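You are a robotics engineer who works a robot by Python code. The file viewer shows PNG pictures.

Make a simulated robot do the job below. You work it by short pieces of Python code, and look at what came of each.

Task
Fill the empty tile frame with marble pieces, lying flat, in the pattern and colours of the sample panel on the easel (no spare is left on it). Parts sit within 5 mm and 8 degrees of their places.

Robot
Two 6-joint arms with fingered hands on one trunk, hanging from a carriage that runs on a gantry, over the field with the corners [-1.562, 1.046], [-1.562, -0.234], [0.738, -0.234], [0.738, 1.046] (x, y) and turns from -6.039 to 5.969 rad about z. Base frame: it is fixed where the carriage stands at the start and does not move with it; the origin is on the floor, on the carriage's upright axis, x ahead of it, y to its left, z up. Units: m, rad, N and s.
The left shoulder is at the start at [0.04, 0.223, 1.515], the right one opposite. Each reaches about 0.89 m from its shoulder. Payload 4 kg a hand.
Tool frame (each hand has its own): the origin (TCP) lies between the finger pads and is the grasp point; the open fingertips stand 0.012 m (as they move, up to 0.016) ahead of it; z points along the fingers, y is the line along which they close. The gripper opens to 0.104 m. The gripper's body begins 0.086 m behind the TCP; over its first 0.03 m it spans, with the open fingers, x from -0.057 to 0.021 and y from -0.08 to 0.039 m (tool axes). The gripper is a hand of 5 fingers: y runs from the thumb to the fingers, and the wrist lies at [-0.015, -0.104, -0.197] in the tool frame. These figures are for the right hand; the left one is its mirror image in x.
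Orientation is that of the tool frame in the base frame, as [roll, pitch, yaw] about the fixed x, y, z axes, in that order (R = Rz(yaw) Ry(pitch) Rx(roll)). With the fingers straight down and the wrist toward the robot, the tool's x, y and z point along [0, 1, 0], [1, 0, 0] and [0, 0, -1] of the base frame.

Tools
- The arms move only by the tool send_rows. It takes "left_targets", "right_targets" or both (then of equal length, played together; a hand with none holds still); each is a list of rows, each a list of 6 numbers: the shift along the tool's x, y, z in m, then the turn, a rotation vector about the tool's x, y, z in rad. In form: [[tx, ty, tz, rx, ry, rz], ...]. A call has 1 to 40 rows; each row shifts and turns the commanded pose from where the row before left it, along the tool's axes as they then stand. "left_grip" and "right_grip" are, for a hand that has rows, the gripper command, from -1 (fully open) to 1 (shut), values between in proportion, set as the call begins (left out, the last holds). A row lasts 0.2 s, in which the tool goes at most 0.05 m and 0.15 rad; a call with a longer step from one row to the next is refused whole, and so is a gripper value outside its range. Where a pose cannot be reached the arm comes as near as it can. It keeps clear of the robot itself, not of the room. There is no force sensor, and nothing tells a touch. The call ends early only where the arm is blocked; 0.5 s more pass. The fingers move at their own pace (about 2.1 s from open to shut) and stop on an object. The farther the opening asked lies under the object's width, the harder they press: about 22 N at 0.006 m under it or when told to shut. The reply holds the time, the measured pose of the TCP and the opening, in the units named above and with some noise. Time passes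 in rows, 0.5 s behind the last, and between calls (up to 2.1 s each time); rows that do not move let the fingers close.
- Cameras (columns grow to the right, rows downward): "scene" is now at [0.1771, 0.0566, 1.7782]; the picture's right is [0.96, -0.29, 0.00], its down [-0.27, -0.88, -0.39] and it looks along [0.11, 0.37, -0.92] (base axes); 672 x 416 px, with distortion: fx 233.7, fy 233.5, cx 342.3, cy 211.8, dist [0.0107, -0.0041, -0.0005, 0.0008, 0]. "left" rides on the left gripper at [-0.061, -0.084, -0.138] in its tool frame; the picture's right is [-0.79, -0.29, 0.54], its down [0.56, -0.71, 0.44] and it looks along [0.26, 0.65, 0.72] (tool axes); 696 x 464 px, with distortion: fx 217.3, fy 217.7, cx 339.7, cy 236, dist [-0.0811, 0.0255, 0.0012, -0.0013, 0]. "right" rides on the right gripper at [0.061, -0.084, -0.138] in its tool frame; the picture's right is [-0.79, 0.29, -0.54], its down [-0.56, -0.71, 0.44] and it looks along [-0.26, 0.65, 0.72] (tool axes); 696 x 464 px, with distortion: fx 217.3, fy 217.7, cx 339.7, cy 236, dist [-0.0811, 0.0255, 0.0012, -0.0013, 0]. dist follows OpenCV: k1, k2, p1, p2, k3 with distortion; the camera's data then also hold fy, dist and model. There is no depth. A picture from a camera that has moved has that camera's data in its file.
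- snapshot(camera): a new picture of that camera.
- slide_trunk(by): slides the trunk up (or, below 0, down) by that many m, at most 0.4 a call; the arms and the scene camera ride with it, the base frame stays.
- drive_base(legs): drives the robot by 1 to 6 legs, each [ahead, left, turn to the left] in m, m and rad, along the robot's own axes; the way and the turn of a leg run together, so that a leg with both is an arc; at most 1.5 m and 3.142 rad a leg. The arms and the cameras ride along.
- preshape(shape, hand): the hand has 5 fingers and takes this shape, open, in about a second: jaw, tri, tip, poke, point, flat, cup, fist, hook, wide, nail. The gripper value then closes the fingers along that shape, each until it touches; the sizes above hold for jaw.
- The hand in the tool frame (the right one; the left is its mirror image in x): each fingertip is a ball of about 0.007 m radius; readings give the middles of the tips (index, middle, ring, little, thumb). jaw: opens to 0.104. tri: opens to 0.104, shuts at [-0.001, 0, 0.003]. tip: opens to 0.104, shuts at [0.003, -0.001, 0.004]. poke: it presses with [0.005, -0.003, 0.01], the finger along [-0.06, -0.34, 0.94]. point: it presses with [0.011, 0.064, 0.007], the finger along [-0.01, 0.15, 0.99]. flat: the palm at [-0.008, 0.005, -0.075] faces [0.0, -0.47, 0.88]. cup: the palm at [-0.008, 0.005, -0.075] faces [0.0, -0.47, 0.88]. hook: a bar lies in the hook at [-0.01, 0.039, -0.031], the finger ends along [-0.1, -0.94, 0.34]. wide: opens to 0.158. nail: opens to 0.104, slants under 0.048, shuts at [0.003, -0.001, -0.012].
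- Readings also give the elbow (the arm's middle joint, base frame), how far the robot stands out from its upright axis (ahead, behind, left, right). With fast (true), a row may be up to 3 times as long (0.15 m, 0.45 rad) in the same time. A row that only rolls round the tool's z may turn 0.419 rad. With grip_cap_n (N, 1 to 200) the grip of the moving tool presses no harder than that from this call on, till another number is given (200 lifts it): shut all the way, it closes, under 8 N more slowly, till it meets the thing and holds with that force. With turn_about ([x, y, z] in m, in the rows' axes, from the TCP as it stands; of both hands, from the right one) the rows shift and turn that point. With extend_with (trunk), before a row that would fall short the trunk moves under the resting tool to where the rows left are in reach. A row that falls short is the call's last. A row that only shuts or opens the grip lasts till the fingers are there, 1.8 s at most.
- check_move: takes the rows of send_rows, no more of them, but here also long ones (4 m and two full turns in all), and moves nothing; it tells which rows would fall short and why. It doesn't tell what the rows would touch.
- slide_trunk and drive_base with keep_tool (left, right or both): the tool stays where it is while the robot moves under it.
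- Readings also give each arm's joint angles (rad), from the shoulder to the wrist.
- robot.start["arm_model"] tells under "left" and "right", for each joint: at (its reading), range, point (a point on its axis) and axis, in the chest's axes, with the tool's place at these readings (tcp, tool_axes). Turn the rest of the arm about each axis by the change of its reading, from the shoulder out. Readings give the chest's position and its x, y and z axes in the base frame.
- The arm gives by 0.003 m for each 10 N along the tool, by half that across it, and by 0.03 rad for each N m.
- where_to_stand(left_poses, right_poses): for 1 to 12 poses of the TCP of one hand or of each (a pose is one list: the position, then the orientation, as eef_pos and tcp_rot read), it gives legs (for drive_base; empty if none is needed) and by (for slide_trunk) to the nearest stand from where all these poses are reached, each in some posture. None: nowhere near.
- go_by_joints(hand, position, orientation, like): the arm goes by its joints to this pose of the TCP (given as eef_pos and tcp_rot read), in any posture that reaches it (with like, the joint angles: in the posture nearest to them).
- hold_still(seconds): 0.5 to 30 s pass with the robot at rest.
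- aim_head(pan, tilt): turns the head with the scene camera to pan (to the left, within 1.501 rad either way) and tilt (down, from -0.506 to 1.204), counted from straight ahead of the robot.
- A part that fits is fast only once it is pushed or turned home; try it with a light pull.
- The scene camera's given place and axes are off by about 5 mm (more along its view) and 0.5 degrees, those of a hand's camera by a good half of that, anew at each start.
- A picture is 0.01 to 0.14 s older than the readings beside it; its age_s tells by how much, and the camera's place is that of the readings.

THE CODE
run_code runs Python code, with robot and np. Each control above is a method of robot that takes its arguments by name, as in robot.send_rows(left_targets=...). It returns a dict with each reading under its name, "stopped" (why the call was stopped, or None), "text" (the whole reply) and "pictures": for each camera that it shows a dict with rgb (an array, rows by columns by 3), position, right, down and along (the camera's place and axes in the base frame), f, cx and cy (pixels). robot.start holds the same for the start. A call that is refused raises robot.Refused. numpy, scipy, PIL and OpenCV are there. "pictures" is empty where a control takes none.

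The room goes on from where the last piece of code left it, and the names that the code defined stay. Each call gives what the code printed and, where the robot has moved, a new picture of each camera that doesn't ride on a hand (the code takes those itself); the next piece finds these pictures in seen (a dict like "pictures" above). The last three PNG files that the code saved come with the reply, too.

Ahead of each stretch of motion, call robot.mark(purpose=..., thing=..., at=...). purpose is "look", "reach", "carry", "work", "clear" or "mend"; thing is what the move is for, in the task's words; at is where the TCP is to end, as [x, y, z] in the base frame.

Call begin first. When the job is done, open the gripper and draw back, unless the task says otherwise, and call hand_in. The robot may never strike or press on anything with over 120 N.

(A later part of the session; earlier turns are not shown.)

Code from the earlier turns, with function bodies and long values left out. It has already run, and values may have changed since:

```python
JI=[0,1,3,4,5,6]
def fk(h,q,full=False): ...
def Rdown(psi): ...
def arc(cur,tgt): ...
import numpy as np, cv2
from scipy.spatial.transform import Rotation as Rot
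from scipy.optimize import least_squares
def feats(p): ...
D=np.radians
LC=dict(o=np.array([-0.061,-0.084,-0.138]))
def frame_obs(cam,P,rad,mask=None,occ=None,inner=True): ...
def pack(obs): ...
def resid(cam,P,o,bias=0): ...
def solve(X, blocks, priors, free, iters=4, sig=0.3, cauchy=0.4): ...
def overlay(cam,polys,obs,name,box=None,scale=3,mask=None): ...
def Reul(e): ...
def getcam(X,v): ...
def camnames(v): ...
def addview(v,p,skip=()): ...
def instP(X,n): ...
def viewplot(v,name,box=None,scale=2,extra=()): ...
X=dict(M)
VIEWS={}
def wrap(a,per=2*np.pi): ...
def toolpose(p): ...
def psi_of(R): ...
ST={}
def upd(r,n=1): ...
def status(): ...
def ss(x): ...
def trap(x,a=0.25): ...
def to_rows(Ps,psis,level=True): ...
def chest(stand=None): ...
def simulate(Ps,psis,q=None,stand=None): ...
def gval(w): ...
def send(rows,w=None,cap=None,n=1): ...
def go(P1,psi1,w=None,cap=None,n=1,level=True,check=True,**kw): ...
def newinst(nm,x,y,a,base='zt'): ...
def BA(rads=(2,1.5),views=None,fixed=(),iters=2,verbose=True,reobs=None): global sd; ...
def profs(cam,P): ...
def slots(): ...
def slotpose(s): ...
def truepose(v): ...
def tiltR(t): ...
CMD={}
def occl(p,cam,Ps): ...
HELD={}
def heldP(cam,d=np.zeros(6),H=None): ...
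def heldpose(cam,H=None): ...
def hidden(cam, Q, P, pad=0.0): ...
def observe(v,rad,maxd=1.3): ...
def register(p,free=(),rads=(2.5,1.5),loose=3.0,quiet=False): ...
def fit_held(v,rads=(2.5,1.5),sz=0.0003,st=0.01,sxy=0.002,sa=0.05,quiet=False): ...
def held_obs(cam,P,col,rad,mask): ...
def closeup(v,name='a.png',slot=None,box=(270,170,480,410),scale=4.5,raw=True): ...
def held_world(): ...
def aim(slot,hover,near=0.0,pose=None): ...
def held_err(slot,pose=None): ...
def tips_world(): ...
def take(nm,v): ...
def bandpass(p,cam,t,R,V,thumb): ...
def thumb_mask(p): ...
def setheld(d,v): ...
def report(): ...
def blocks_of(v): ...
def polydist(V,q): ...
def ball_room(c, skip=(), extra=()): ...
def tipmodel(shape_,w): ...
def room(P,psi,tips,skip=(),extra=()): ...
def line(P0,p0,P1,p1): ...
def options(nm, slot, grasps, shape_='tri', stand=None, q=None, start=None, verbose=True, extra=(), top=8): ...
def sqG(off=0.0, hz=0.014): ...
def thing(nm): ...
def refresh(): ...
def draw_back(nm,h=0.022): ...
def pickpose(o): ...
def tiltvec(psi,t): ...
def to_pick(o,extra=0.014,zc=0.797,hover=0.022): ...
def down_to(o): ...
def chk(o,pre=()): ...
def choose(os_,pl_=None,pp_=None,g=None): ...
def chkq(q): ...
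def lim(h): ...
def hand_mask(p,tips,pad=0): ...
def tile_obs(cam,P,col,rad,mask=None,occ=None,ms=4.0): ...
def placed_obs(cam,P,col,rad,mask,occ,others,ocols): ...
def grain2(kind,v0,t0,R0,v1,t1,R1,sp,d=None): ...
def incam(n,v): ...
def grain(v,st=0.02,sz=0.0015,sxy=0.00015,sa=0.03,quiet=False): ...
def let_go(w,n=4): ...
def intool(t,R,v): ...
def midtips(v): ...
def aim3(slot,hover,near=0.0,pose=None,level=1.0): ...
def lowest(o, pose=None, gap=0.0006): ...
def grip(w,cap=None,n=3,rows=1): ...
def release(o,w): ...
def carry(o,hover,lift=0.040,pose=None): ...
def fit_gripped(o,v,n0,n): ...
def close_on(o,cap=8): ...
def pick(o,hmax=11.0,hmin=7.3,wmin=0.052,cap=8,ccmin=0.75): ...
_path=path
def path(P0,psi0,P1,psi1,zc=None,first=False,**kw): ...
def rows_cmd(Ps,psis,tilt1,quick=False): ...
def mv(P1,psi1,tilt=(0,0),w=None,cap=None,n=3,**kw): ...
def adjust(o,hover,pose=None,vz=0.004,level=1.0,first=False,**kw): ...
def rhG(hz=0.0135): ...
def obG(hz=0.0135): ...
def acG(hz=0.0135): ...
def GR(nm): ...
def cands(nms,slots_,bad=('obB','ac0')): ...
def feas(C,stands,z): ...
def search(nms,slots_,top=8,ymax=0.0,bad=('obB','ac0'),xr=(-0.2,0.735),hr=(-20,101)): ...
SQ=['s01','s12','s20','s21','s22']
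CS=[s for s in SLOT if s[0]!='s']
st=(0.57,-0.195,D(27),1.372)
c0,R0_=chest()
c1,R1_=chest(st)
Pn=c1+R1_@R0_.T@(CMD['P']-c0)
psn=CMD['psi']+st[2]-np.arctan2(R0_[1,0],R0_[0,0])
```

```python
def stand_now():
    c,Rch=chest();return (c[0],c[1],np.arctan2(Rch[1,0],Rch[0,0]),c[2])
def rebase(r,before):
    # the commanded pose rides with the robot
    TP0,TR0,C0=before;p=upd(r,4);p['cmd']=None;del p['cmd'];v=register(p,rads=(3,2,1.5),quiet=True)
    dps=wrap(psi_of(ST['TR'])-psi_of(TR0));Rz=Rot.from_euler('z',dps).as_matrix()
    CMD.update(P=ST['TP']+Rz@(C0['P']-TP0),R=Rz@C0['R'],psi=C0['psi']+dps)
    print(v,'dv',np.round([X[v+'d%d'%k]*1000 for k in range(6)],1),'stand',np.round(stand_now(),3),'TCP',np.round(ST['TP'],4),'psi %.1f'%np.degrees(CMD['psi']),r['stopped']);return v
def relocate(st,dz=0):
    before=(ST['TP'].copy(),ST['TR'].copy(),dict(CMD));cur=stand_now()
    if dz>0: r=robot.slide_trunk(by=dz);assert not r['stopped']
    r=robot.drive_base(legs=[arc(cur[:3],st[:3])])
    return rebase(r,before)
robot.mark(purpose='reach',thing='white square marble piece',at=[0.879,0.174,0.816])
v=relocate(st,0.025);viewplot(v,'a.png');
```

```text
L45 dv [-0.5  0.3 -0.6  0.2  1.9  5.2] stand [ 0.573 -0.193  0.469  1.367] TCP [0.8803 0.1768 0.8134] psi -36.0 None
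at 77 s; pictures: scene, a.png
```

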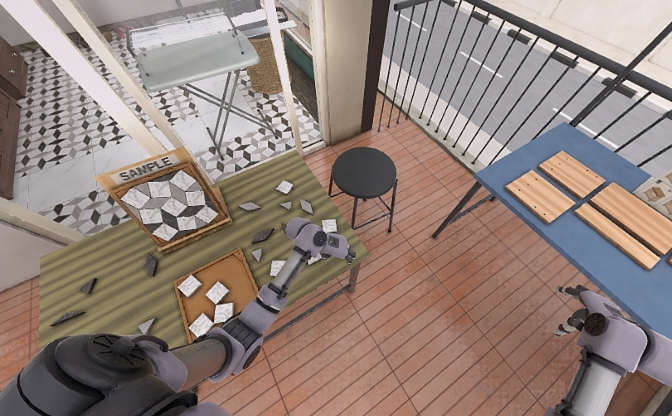

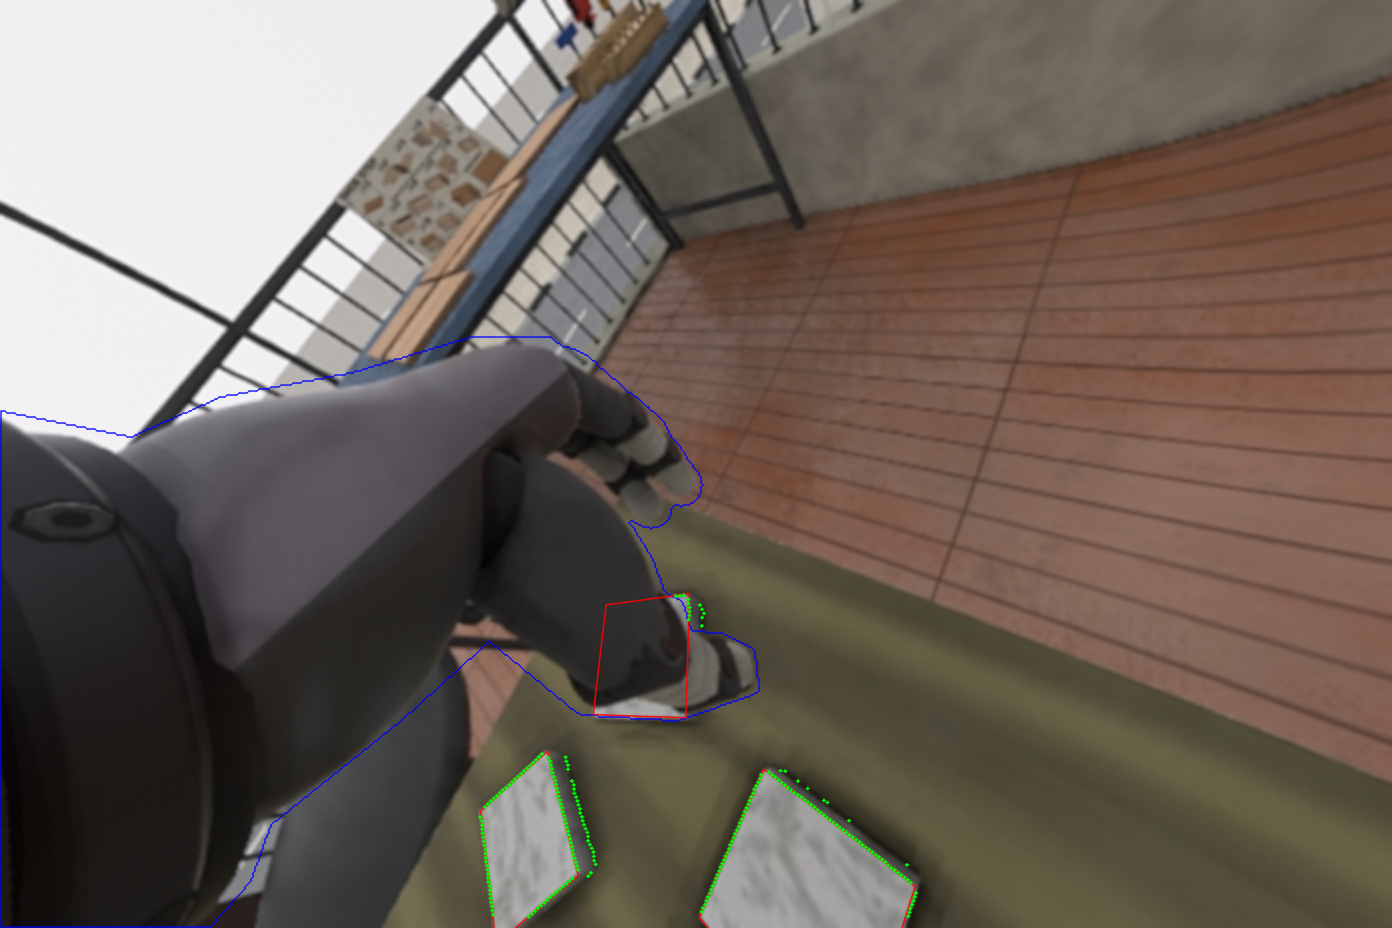

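```python
o=choose(options('G','s21',sqG(0,0.0123),top=2),-112.5,-59)
assert chk(o)
v,ok=to_pick(o);o['vh']=v;print(ok)
BA((2,1.5),reobs=['L45',v]);refresh();closeup(v,scale=3);viewplot(v,'b.png');
```

```text
0 G s21 sq3 pick -59 place -112 travel 5.3 margin 0.16 sv 0.074 step 0.21 ['44.4', 'H', '0'] ['16.6', 'A', '0']
1 G s21 sq0 pick 31 place 68 travel 7.1 margin 0.01 sv 0.078 step 0.27 ['34.5', 'H', '0'] ['9.9', 'rim', '0']
10 every row is in reach
L46 t 78.3 res 0.20 n378 dv [ 0.1  0.5 -0.8 -2.2  1.8  3.5] true-cmd [-2.24 -0.33 -1.16] -0.37deg tilt [-4.6 -3.7]
 piece vs map mm [0.03 0.59] deg 0.36 points 69 res 0.23
True
res 29296 0.14682628030229924
zt 746.23(0.48) th 12.23(0.03) S 59.73(0.07) g 1.89(0.05) fx 453.08(0.23) fy 312.67(0.23) fa 1.79(0.64) hi 117.97(0.08) ho 127.76(0.08) zr 760.54(0.49) zf 754.44(0.49) ck 60.71(0.09) zw 753.86(0.49) Lm0 -1.29(0.32) Lm1 1.29(0.28) Lm2 3.29(0.37) Lm3 6.12(0.41) Lm4 -0.78(0.37) Lm5 2.09(0.49) Lbias 250.28(5.83)
L39 [ 0.57 -0.25 -0.35  0.15  2.17  1.39]
L40 [ 0.52  0.7   0.26  0.82 -0.56 -0.78]
L41 [ 0.68  0.64  0.29  1.3   0.26 -0.67]
L42 [ 0.32 -0.34  0.3   0.59 -0.14  1.05]
L43 [ 0.38 -0.31  0.05  0.22 -0.26  1.08]
L44 [-0.91 -0.83 -0.79  0.5  -0.73  1.09]
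L45 [-0.6   0.14 -0.12  0.01  0.74  2.67]
L46 [ 0.15  0.2  -0.38 -1.43 -0.73  2.15]
at 78 s; pictures: scene, a.png, b.png
```

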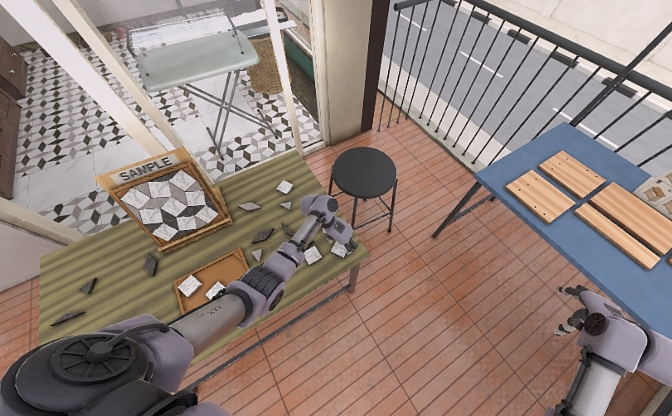

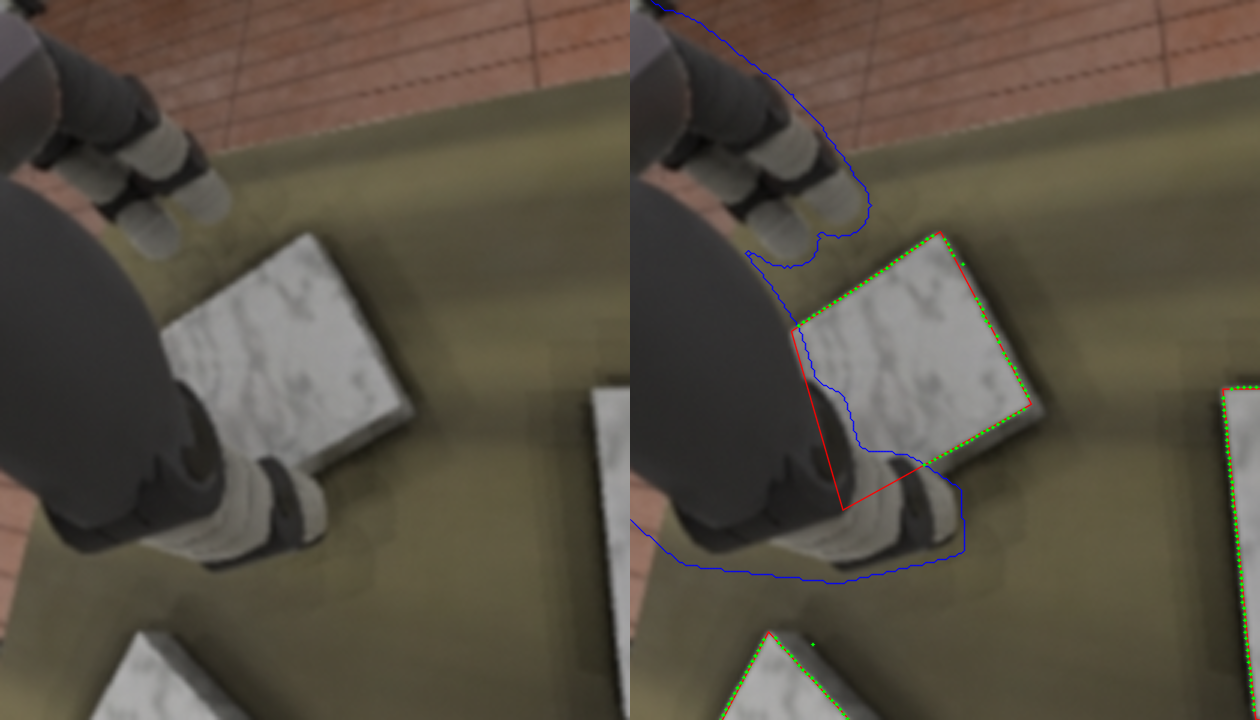

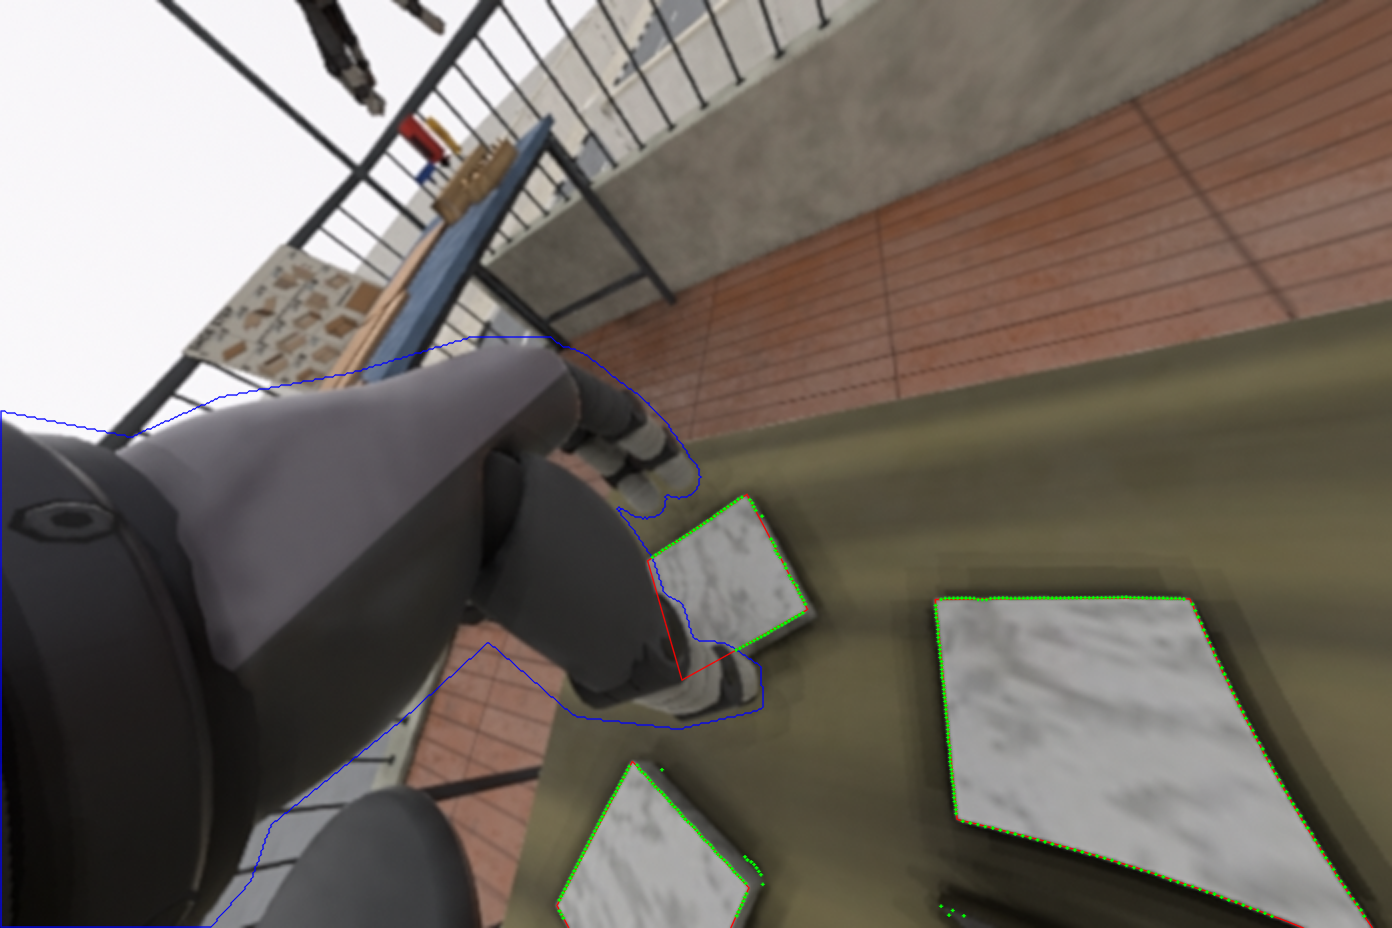

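```python
pick(o)
v,e,cc=carry(o,0.015);closeup(v,'b.png',slot=o['slot'],scale=3);print(lowest(o))
```

```text
L47 t 79.3 res 0.12 n340 dv [ 0.   0.9  0.7 -0.5  1.1  2.2] true-cmd [-0.68 -0.79  0.1 ] -0.67deg tilt [-3.  -2.2]
 at grasp: error in tool axes mm [ 0.94  0.78 -0.66] tips over base [9.9 9.8 9.6]
L48 t 81.3 res 0.12 n260 dv [0.1 0.7 0.1 0.  0.9 2.1] true-cmd [-0.92 -1.36 -0.49] -0.68deg tilt [-2.8 -2.3]
 w 0.0523 tips [[-0.0076, 0.0323, 0.004], [0.0096, 0.0317, 0.0035], [0.0007, -0.037, 0.0029]] over base [9.  9.4 8.8]
 moved by grip (grain) mm [-0.6   0.87] deg 0.09 corr 0.82 n3133 sd [0.04 0.07 2.42]
L49 t 84.7 res 0.21 n1114 dv [-1.4  0.3  1.3 -0.2 -0.3  2.8] true-cmd [-0.6   2.45  1.99] -0.67deg tilt [-3.7  1.7]
 grain: since grasp mm [-0.33 -0.12 -0.89] deg [-0.64 -0.57  0.74] corr 0.97 n3096 sd [0.07 0.11 0.18 4.1  5.03 1.84]
 held vs s21 dx,dy mm [0.01 3.7 ] deg 0.76 bottom corners over floor [17.8 17.1 16.6 17.2]
0.0008
at 85 s; pictures: scene, a.png, b.png
```

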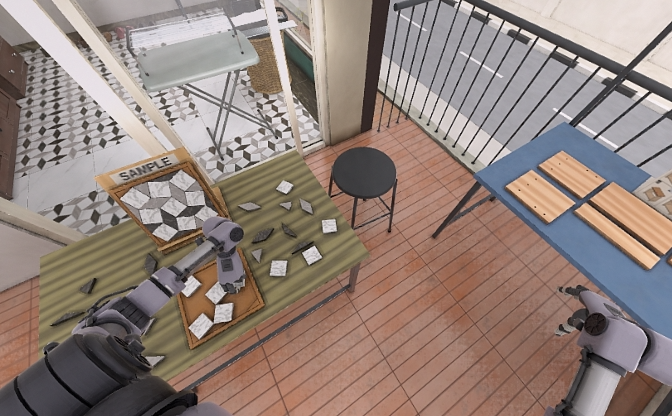

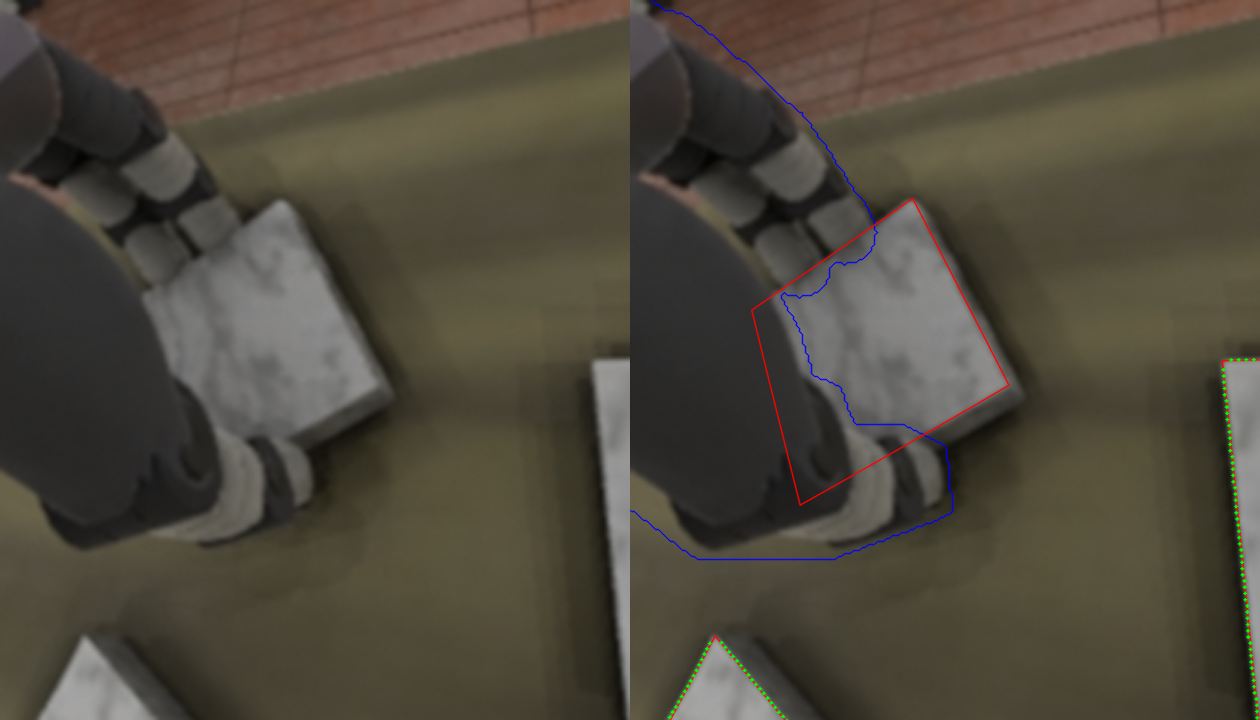

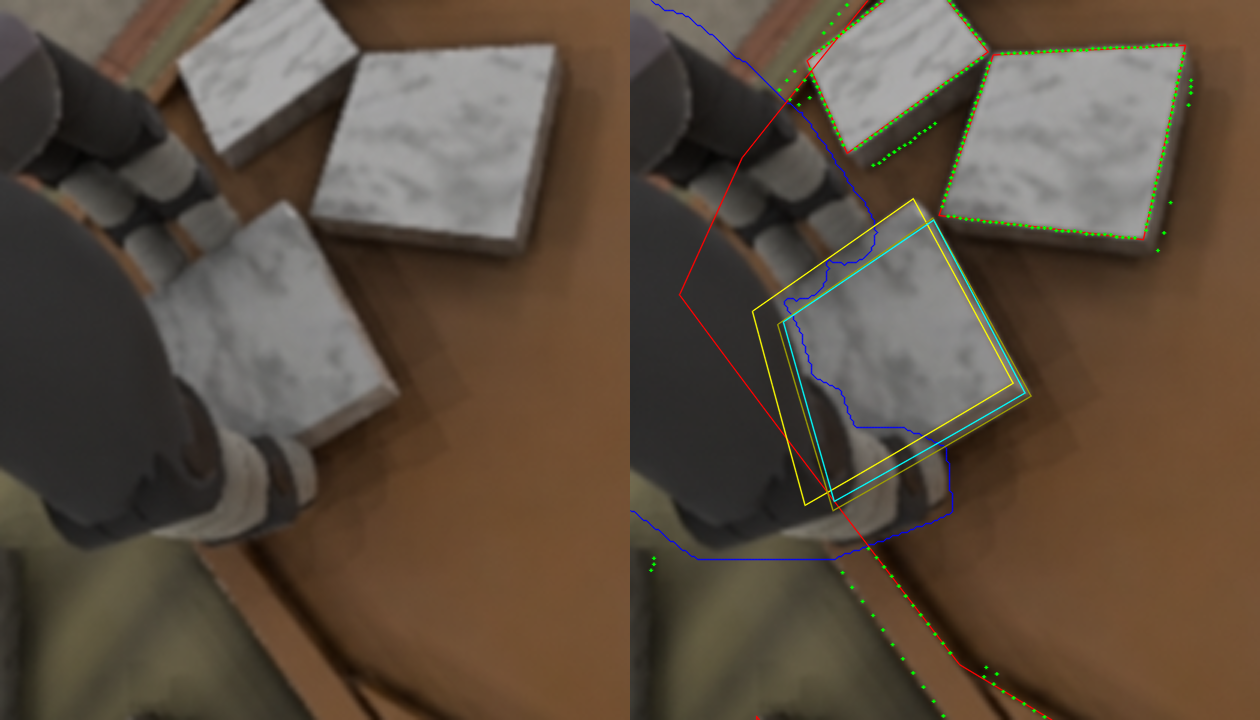

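```python
src14=r'''
EPOCH=[]
def recmd(quiet=False):
    vs=[v for v in list(VIEWS)[EPOCH[-1]:] if v[0]=='L' and VIEWS[v].get('cmd') and not VIEWS[v].get('touch')]
    c0=np.mean([VIEWS[v]['cmd']['P'] for v in vs],0);A=[];b=[]
    for v in vs:
        P,R=truepose(v);c=VIEWS[v]['cmd'];r=c['P']-c0;Kx=np.array([[0,-r[2],r[1]],[r[2],0,-r[0]],[-r[1],r[0],0]])
        A.append(np.c_[np.eye(3),-Kx]/0.0008);b.append((P-c['P'])/0.0008)
        A.append(np.c_[np.zeros((3,3)),np.eye(3)]/0.005);b.append(Rot.from_matrix(R@c['R'].T).as_rotvec()/0.005)
    x=np.linalg.lstsq(np.concatenate(A),np.concatenate(b),rcond=None)[0];dR=Rot.from_rotvec(x[3:]).as_matrix()
    seen_=set()
    for c in [VIEWS[v]['cmd'] for v in list(VIEWS)[EPOCH[-1]:] if VIEWS[v].get('cmd')]+[CMD]:
        if id(c) in seen_: continue
        seen_.add(id(c));c['P']=c0+x[:3]+dR@(c['P']-c0);c['R']=dR@c['R'];c['psi']=c['psi']+x[5]
    if not quiet: print(' command frame shifted',np.round(x*1000,1))
def tipmid(v):
    t=np.array(VIEWS[v]['rd']['left_fingertips']);return ((t[0]+t[1])/2+t[4])/2
def grain(v,st=0.02,sz=0.0012,sxy=0.0002,sa=0.03,quiet=False):
    v0,t0,R0=HELD['ref'];VIEWS[v]['low']=True
    dt=tipmid(v)-tipmid(v0)+[0,0,0.00055];t1=t0+LC['R']@dt
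    d=np.r_[R0.T@(HELD['t']-t1),Rot.from_matrix(R0.T@HELD['R']).as_rotvec()]
    if np.allclose(HELD['t'],t0): d[:3]=0
    d,cc,k,sd=grain2(HELD['kind'],v0,t0,R0,v,t1,R0,[sxy,sxy,sz,st,st,sa],d)
    if not quiet: print(' grain: tips moved',np.round((dt-[0,0,0.00055])*1000,1),'rest mm',np.round(d[:3]*1000,2),'deg',np.round(np.degrees(d[3:]),2),'corr %.2f n%d'%(cc,k),'sd',np.round(sd*1000,2))
    d[:3]+=R0.T@(t1-t0);return d,cc
def seat(o,pose=None,tol=0.00065,hover=0.0145,level=0,ccmin=0.8):
    e=held_err(o['slot'],pose)
    if np.abs(e[:2]).max()>0.002 or abs(e[2])>D(2):
        v,e,cc=adjust(o,hover,pose,level=level);assert cc>ccmin
    assert np.abs(e[:2]).max()<=0.002
    hv=lowest(o,pose);v,e,cc=adjust(o,hv+0.0003,pose,first=True,level=level);assert cc>ccmin
    t,R,a=held_world();h=t[2]-X['th']-X['zf']
    if np.linalg.norm(e[:2])>tol or abs(e[2])>D(0.7) or h>hv+0.002:
        v,e,cc=adjust(o,hv+0.0002,pose,level=0)
    closeup(v,'b.png',slot=o['slot'],scale=3);return e
'''
open('vis14.py','w').write(src14);exec(src14)
EPOCH.append(list(VIEWS).index('L45'));recmd();BIAS=np.zeros(3)
d,cc=grain('L49');setheld(d,'L49')
e=seat(o)
```

```text
command frame shifted [-1.  -0.1  0.3 -1.   4.4 -9.5]
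 grain: tips moved [-0.7 -0.3 -0.1] rest mm [ 0.13 -0.05  0.13] deg [-0.34 -0.44  0.8 ] corr 0.97 n3096 sd [0.08 0.13 0.21 4.18 5.02 1.84]
 held vs s21 dx,dy mm [-0.06  4.15] deg 0.82 bottom corners over floor [18.1 17.8 17.4 17.7]
L50 t 85.5 res 0.21 n1058 dv [-1.1  1.1 -0.5  0.6 -0.6  1.5] true-cmd [ 0.21 -0.27  0.14] 0.18deg tilt [0.3 4.8]
 grain: tips moved [-0.7 -0.3 -0.1] rest mm [ 0.13 -0.03  0.15] deg [-0.35 -0.4   0.78] corr 0.97 n3096 sd [0.08 0.13 0.21 4.14 4.97 1.84]
 held vs s21 dx,dy mm [0.43 0.06] deg 0.28 bottom corners over floor [14.4 14.2 13.9 14.1]
L51 t 87.0 res 0.21 n1066 dv [-1.1 -0.3  0.1  1.6  0.4 -0.4] true-cmd [-0.31  1.19 -0.31] -0.09deg tilt [-1.1  4.5]
 grain: tips moved [-0.2  0.  -0.2] rest mm [-0.    0.15  0.05] deg [-0.55  0.14  0.25] corr 0.97 n3095 sd [0.08 0.13 0.2  4.05 4.56 1.8 ]
 held vs s21 dx,dy mm [-0.31  1.22] deg -0.80 bottom corners over floor [0.7 0.3 0.6 1. ]
L52 t 87.7 res 0.23 n983 dv [ 0.3 -0.2  0.3  0.5  1.7 -1.9] true-cmd [-0.75  1.64 -0.58] -0.22deg tilt [-0.2  5. ]
 grain: tips moved [-0.2  0.  -0.2] rest mm [-0.01  0.15  0.05] deg [-0.54  0.14  0.24] corr 0.97 n3092 sd [0.08 0.13 0.2  4.08 4.68 1.81]
 held vs s21 dx,dy mm [-0.43  0.47] deg -0.15 bottom corners over floor [0.8 0.4 0.7 1.1]
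at 88 s; pictures: scene, b.png
```

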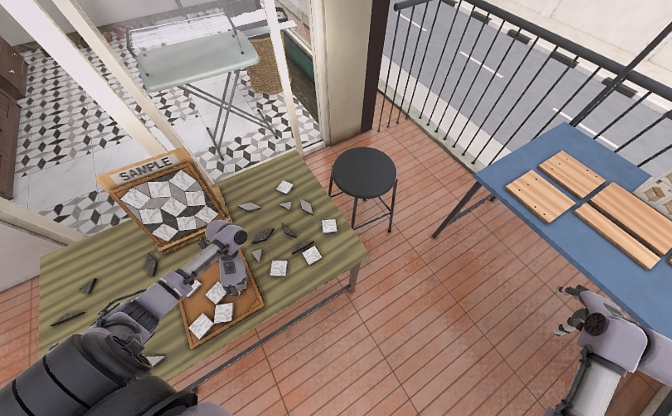

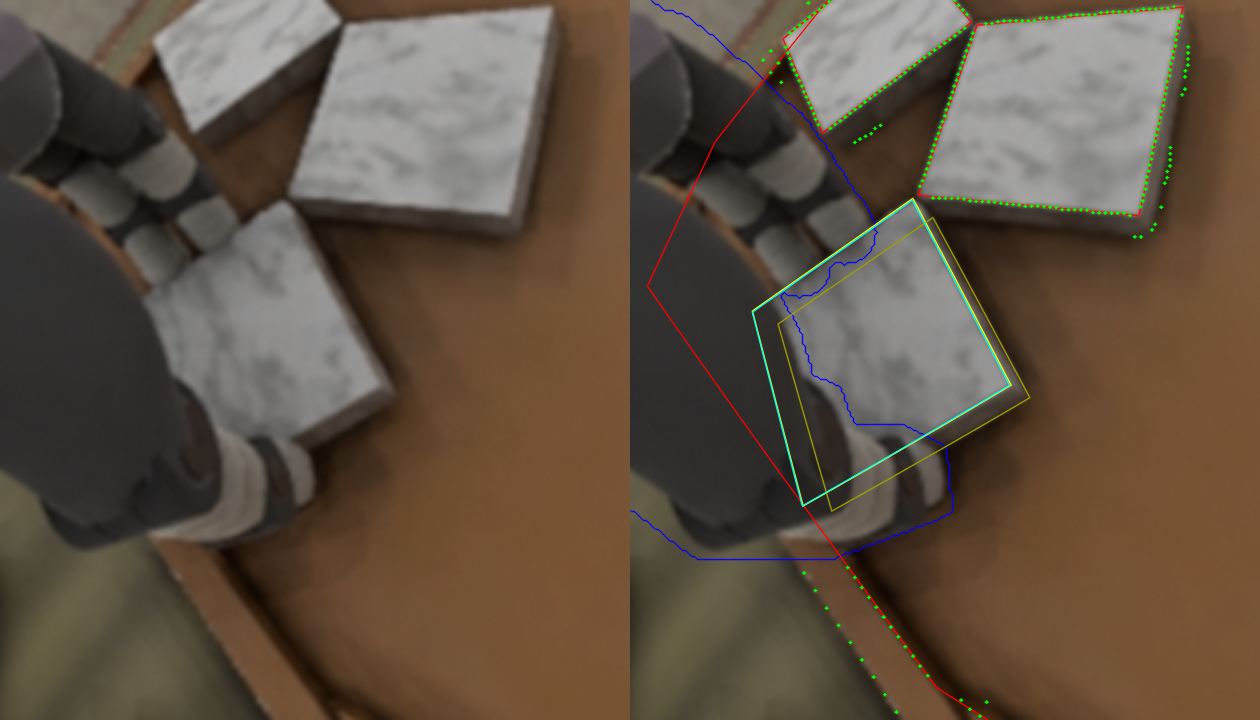

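```python
v=release(o,0.063);v=draw_back(o['nm']);BA((1.5,),reobs=list(VIEWS)[-9:],verbose=False);refresh();report();closeup(v,'b.png',slot=o['slot'],scale=3)
def qof(c,rd,q):
    ch=np.array(rd['chest position']);Rch=np.array(rd['chest axes']).T;u,_,vt=np.linalg.svd(Rch);Rch=u@vt
    for _ in range(40):
        p_,r_,ax,pt=fk('left',q,True);e=np.r_[Rch.T@(c[0]-ch)-p_,Rot.from_matrix(Rch.T@c[1]@r_.T).as_rotvec()]
        J=np.r_[np.cross(ax,p_-pt).T,ax.T]
        if np.linalg.norm(e)<1e-7: break
        dq=np.linalg.solve(J.T@J+1e-6*np.eye(6),J.T@e);q=q+dq*min(1,0.3/np.abs(dq).max())
    return q,np.r_[Rch@J[:3],Rch@J[3:]]
names=[v_ for v_ in VIEWS if v_[0]=='L' and VIEWS[v_].get('cmd')]
DATA=[];prev=None;ep=0
for v_ in names:
    p_=VIEWS[v_];c=p_['cmd'];e_=int(int(v_[1:])>=45)
    rd=VIEWS['L46' if e_ else 'L12']['rd'];q=np.array(p_['rd']['left_joint angles'])[JI]
    q1,J=qof((c['P'],c['R']),rd,q);W=[q1]
    if prev is not None and prev[2]==e_ and np.linalg.norm((c['P']-prev[0]['P'])[:2])>0.03:
        zc=prev[0]['P'][2]+0.04 if p_.get('held') else 0.797
        Ps,pss=_path(prev[0]['P'],prev[0]['psi'],c['P'],c['psi'],zc=zc,up=0.027 if p_.get('held') else 0,down=0.005,vz=0.011)
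        W=[];qq=prev[1]
        for P_,s_ in zip(Ps,pss): qq,_=qof((P_,c['R']@Rdown(c['psi']).T@Rdown(s_)),rd,qq);W.append(qq)
    P_,R_=truepose(v_);err=np.r_[P_-c['P'],Rot.from_matrix(R_@c['R'].T).as_rotvec()]
    DATA.append(dict(v=v_,W=W,J=J,err=err,ep=e_,P=c['P'],new=prev is None or prev[2]!=e_,held=bool(p_.get('held')),q=q1));prev=(c,q1,e_)
def predict(x):
    b=np.abs(x[:6]);s=None;out=[]
    for d in DATA:
        if d['new']: s=d['W'][0].copy()
        for q in d['W']: s=np.clip(s,q-b,q+b)
        T=x[6+6*d['ep']:12+6*d['ep']];e=d['J']@(s-d['q']+x[18:24])+np.r_[T[:3]+np.cross(T[3:],d['P']-[0.45,0.3,0.77]),T[3:]]
        out.append(e)
    return np.array(out)
use=np.array([not d['new'] and d['v'] not in('L13','L14','L19') for d in DATA]);E=np.array([d['err'] for d in DATA]);wv=np.array([1/0.0004]*3+[1/0.0015]*3)
for b0 in (1e-9,0.001):
    f=lambda x:np.r_[((predict(np.r_[x[:6]*(b0>1e-6),x[6:]])-E)[use]*wv).ravel(),x[18:]/0.002]
    sol=least_squares(f,np.r_[[b0]*6,np.zeros(18)],x_scale=1e-3,loss='soft_l1',diff_step=None)
    rs=(predict(np.r_[sol.x[:6]*(b0>1e-6),sol.x[6:]])-E)[use];print(np.round(sol.x[:6]*1000,2),np.round(sol.x[18:]*1000,1),'rms',np.round(rs.std(0)*1000,2))
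```

```text
L53 t 89.2 res 0.18 n1054 dv [ 0.4 -0.   0.8  0.5  2.   0.5] true-cmd [-0.42  1.85 -0.19] -0.07deg tilt [-0.9  5. ]
 moved on release (edges) mm [0.79 0.13] deg -0.21
 moved on release (grain) mm [0.49 0.14] deg -0.35 corr 0.89 n3106
L54 t 90.1 res 0.20 n1178 dv [-1.4 -0.1 -1.4  1.9 -0.3 -0.1] true-cmd [-0.01  0.29 -1.38] -0.05deg tilt [0.2 6.8]
 since release mm [ 0.15 -0.14] deg 0.60
s11 A dx,dy mm [0.13 0.33] deg 0.26
s02 B dx,dy mm [-0.46  0.41] deg -0.24
s00 C dx,dy mm [ 0.3  -0.47] deg -0.35
s10 D dx,dy mm [-0.72 -0.2 ] deg -0.54
s21 G dx,dy mm [0.18 0.42] deg 0.08
[ 0.   -7.54 13.96 35.2  -2.14 -3.94] [ 0.  -1.5  2.  -0.5 -0.5  2.5] rms [0.55 0.66 0.47 1.94 2.05 2.03]
[ 0.   -0.    0.15  0.08  0.54  0.16] [ 0.1 -1.4  2.3 -0.4 -0.3  2.5] rms [0.56 0.63 0.47 1.95 2.02 1.99]
at 90 s; pictures: scene, b.png
```

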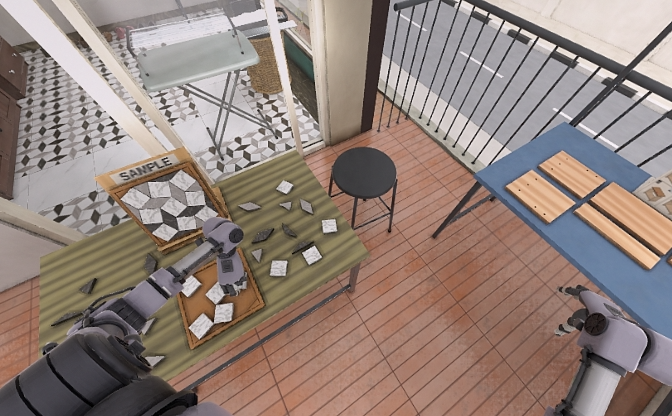

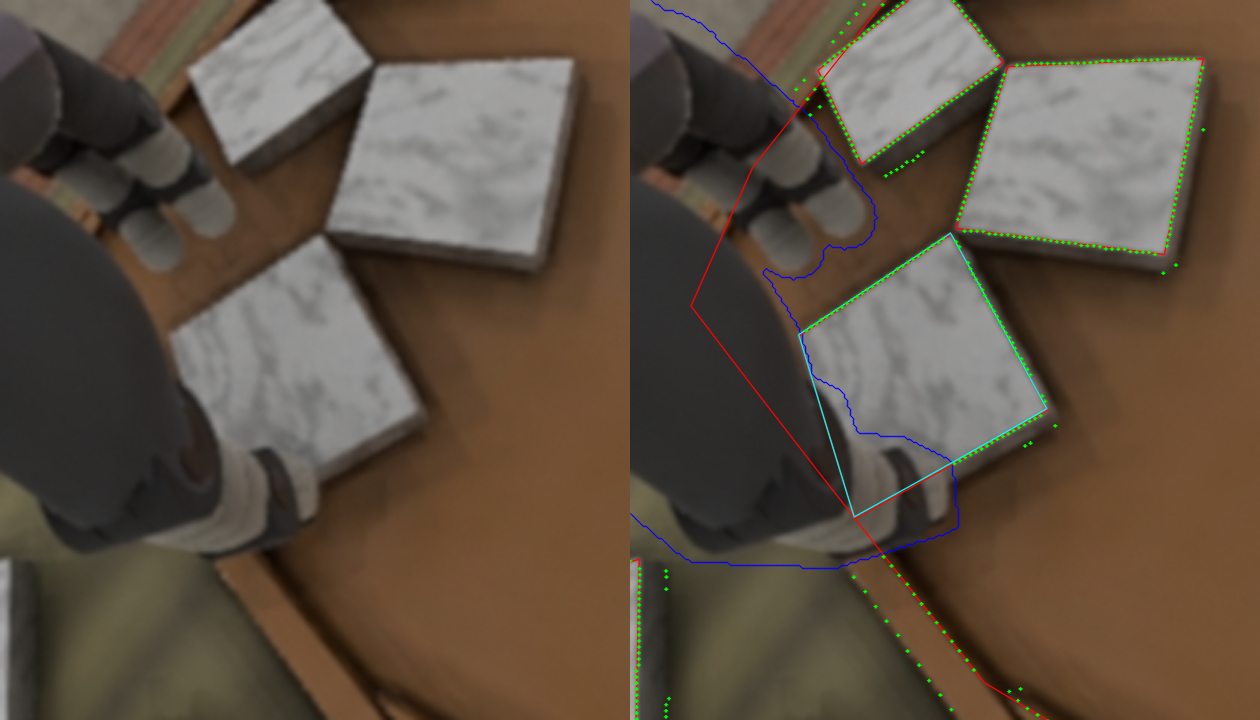

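```python
recmd()
o=choose(options('E','s01',sqG(0,0.0123),top=2),-112.5,-32)
assert chk(o)
v,ok=to_pick(o);o['vh']=v;print(ok);closeup(v,'c.png',scale=3)
assert ok
pick(o)
v,e,cc=carry(o,0.015);closeup(v,'b.png',slot=o['slot'],scale=3);print(lowest(o))
```

```text
command frame shifted [ 0.1  0.3 -0.3  2.4 -0.9 -1.8]
0 E s01 sq0 pick -32 place -112 travel 6.3 margin 0.27 sv 0.055 step 0.24 ['36.2', 'ag2', '0'] ['2.1', 'C', '0']
1 E s01 sq0 pick -32 place 158 travel 12.2 margin 0.20 sv 0.056 step 0.40 ['36.2', 'ag2', '0'] ['-4.9', 'rim', '4.9']
14 every row is in reach
L55 t 93.3 res 0.21 n565 dv [ 0.6  0.2 -0.5 -1.8  1.1 -2. ] true-cmd [ 1.09 -0.46 -0.66] 0.12deg tilt [-4.1  0.6]
 piece vs map mm [-0.03 -0.43] deg -0.16 points 76 res 0.16
True
L56 t 94.5 res 0.23 n491 dv [ 1.4 -0.2  0.2  0.1  0.1  0.6] true-cmd [ 0.42 -0.34 -0.27] 0.26deg tilt [-3.8  1.3]
 at grasp: error in tool axes mm [-0.26 -0.63 -0.41] tips over base [ 8.5 10.2  9.5]
L57 t 96.4 res 0.23 n418 dv [ 1.4 -0.1  0.   0.3 -0.5  0.2] true-cmd [ 0.21 -0.27 -0.52] 0.24deg tilt [-3.8  2.2]
 w 0.0528 tips [[-0.009, 0.0329, 0.0042], [0.0101, 0.0325, 0.0041], [-0.001, -0.0354, 0.0027]] over base [8.7 8.8 9.3]
 moved by grip (grain) mm [-1.18  0.83] deg 0.36 corr 0.85 n3085 sd [0.07 0.04 2.8 ]
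L58 t 100.1 res 0.16 n816 dv [ 0.2  0.3  0.3 -0.1  1.1 -0.8] true-cmd [ 0.98 -0.13 -0.79] -0.08deg tilt [-0.1  3.5]
 grain: tips moved [0. 0. 0.] rest mm [-0.    0.02 -0.08] deg [0.51 0.36 0.05] corr 0.96 n3019 sd [0.14 0.09 0.22 4.98 4.16 1.96]
 held vs s01 dx,dy mm [0.88 0.13] deg -0.27 bottom corners over floor [14.3 14.8 15.1 14.6]
0.0008
at 100 s; pictures: scene, c.png, a.png, b.png
```

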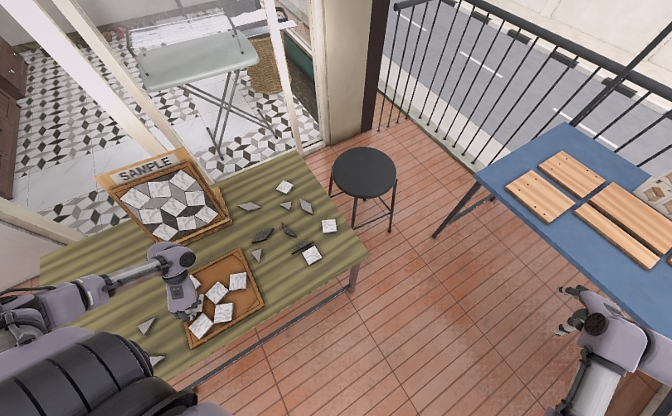

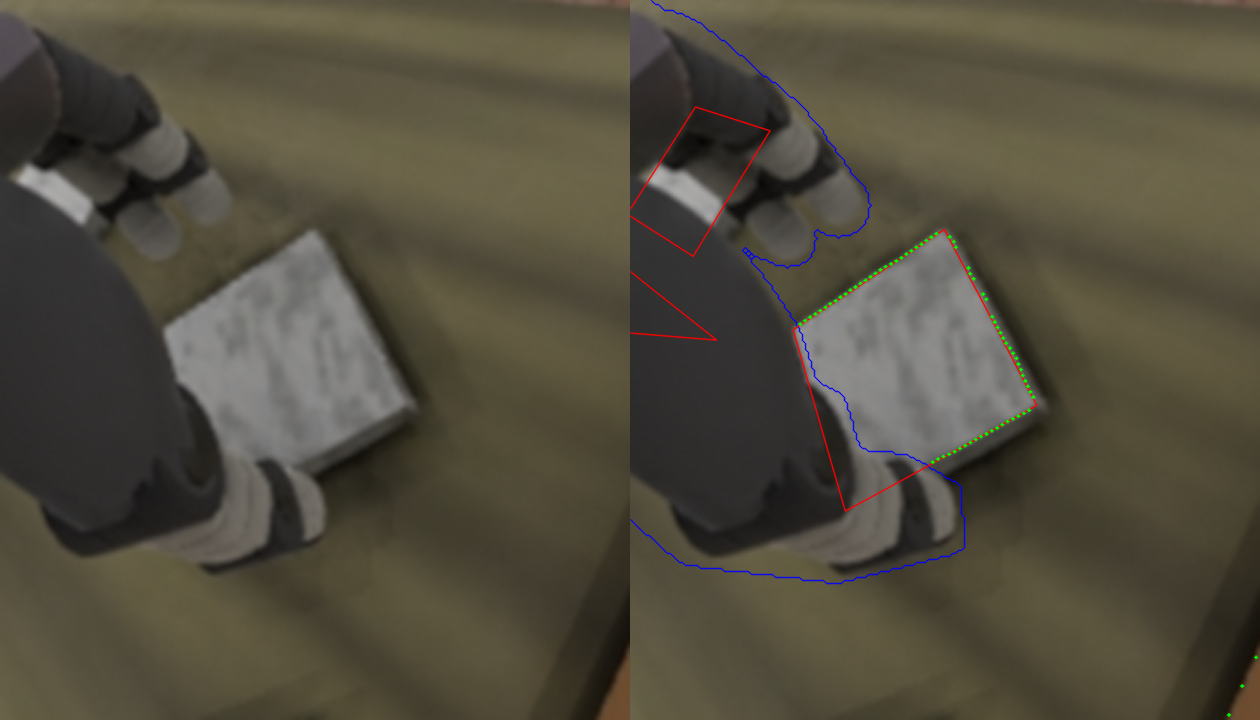

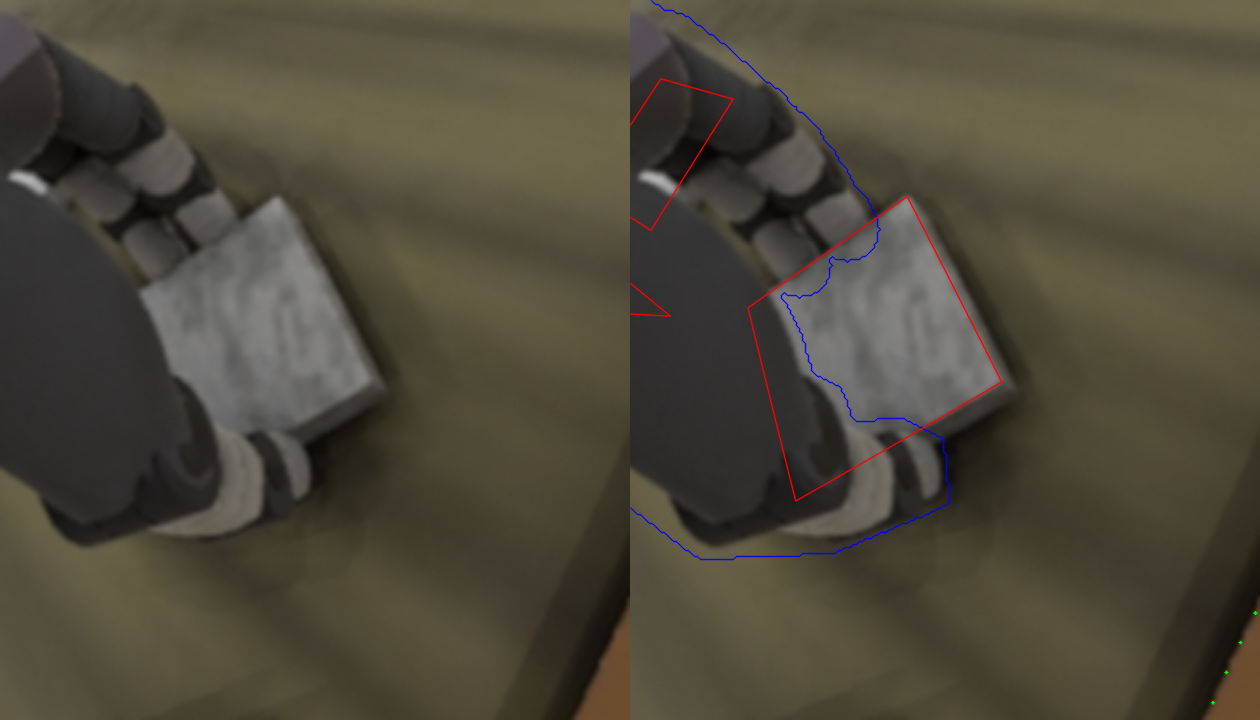

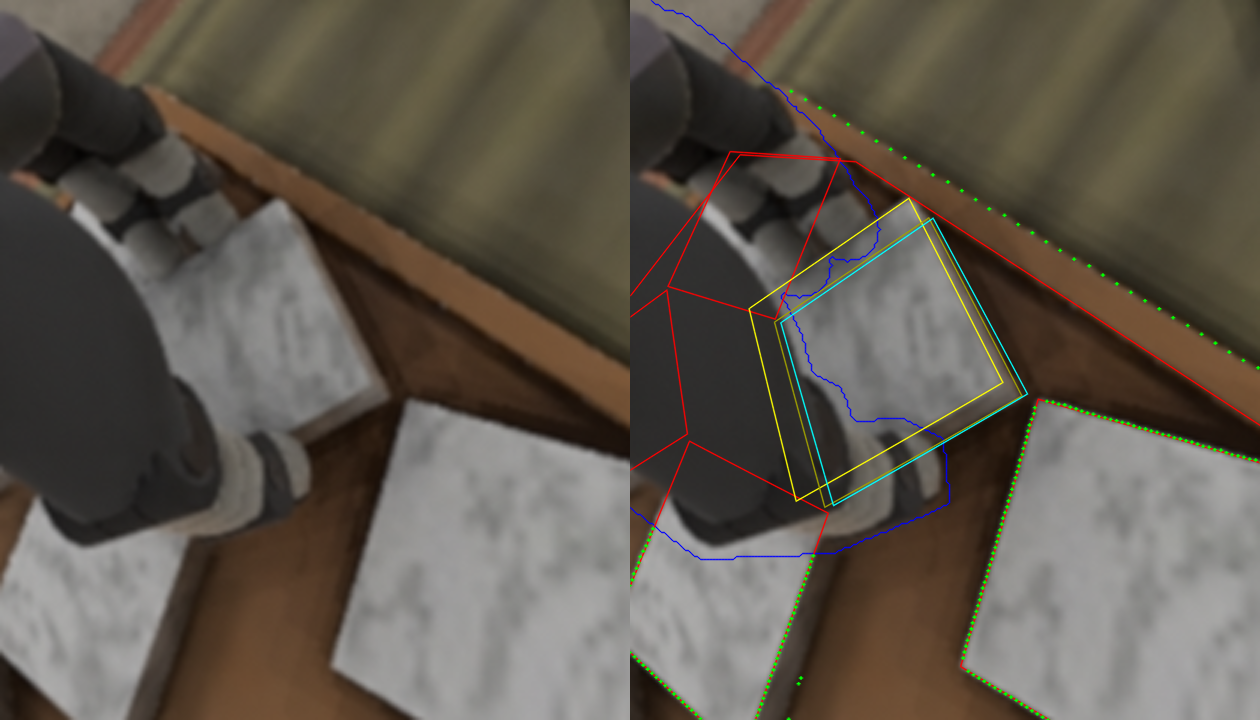

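```python
e=seat(o)
assert np.linalg.norm(e[:2])<0.0009
print(room(ST['TP'],psi_of(ST['TR']),tipmodel('tri',0.0615)))
v=release(o,0.0615);v=draw_back(o['nm']);BA((1.5,),reobs=list(VIEWS)[-9:],verbose=False);refresh();report();closeup(v,'a.png',slot=o['slot'],scale=3)
```

```text
held vs s01 dx,dy mm [0.88 0.13] deg -0.27 bottom corners over floor [14.3 14.8 15.1 14.6]
L59 t 101.4 res 0.16 n827 dv [ 0.3  1.2  0.9  0.8  2.1 -2.7] true-cmd [ 0.88  0.09 -0.44] -0.29deg tilt [-0.6  5.2]
 grain: tips moved [0. 0. 0.] rest mm [-0.01  0.01 -0.08] deg [0.35 0.26 0.02] corr 0.97 n3019 sd [0.14 0.09 0.22 4.94 4.17 1.95]
 held vs s01 dx,dy mm [-0.13  0.24] deg -0.23 bottom corners over floor [1.2 1.4 1.7 1.5]
(np.float64(2.9), 'C', 0)
L60 t 102.7 res 0.15 n869 dv [ 0.9  0.6 -1.   1.   2.3 -0.6] true-cmd [ 0.47  0.1  -0.17] -0.29deg tilt [-1.5  5.5]
 moved on release (edges) mm [-0.41  0.18] deg -0.61
 moved on release (grain) mm [-0.28  0.43] deg -0.09 corr 0.92 n3035
L61 t 104.0 res 0.15 n897 dv [-0.7  0.2  0.4 -0.4  0.8 -1. ] true-cmd [ 0.74 -1.07 -0.38] -0.25deg tilt [-1.4  5.3]
 since release mm [-0.12 -0.06] deg -0.18
s11 A dx,dy mm [0.06 0.29] deg 0.26
s02 B dx,dy mm [-0.5   0.47] deg -0.24
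s00 C dx,dy mm [ 0.28 -0.48] deg -0.34
s10 D dx,dy mm [-0.79 -0.26] deg -0.57
s21 G dx,dy mm [0.09 0.35] deg -0.03
s01 E dx,dy mm [-0.56  0.65] deg -0.50
at 104 s; pictures: scene, b.png, a.png
```

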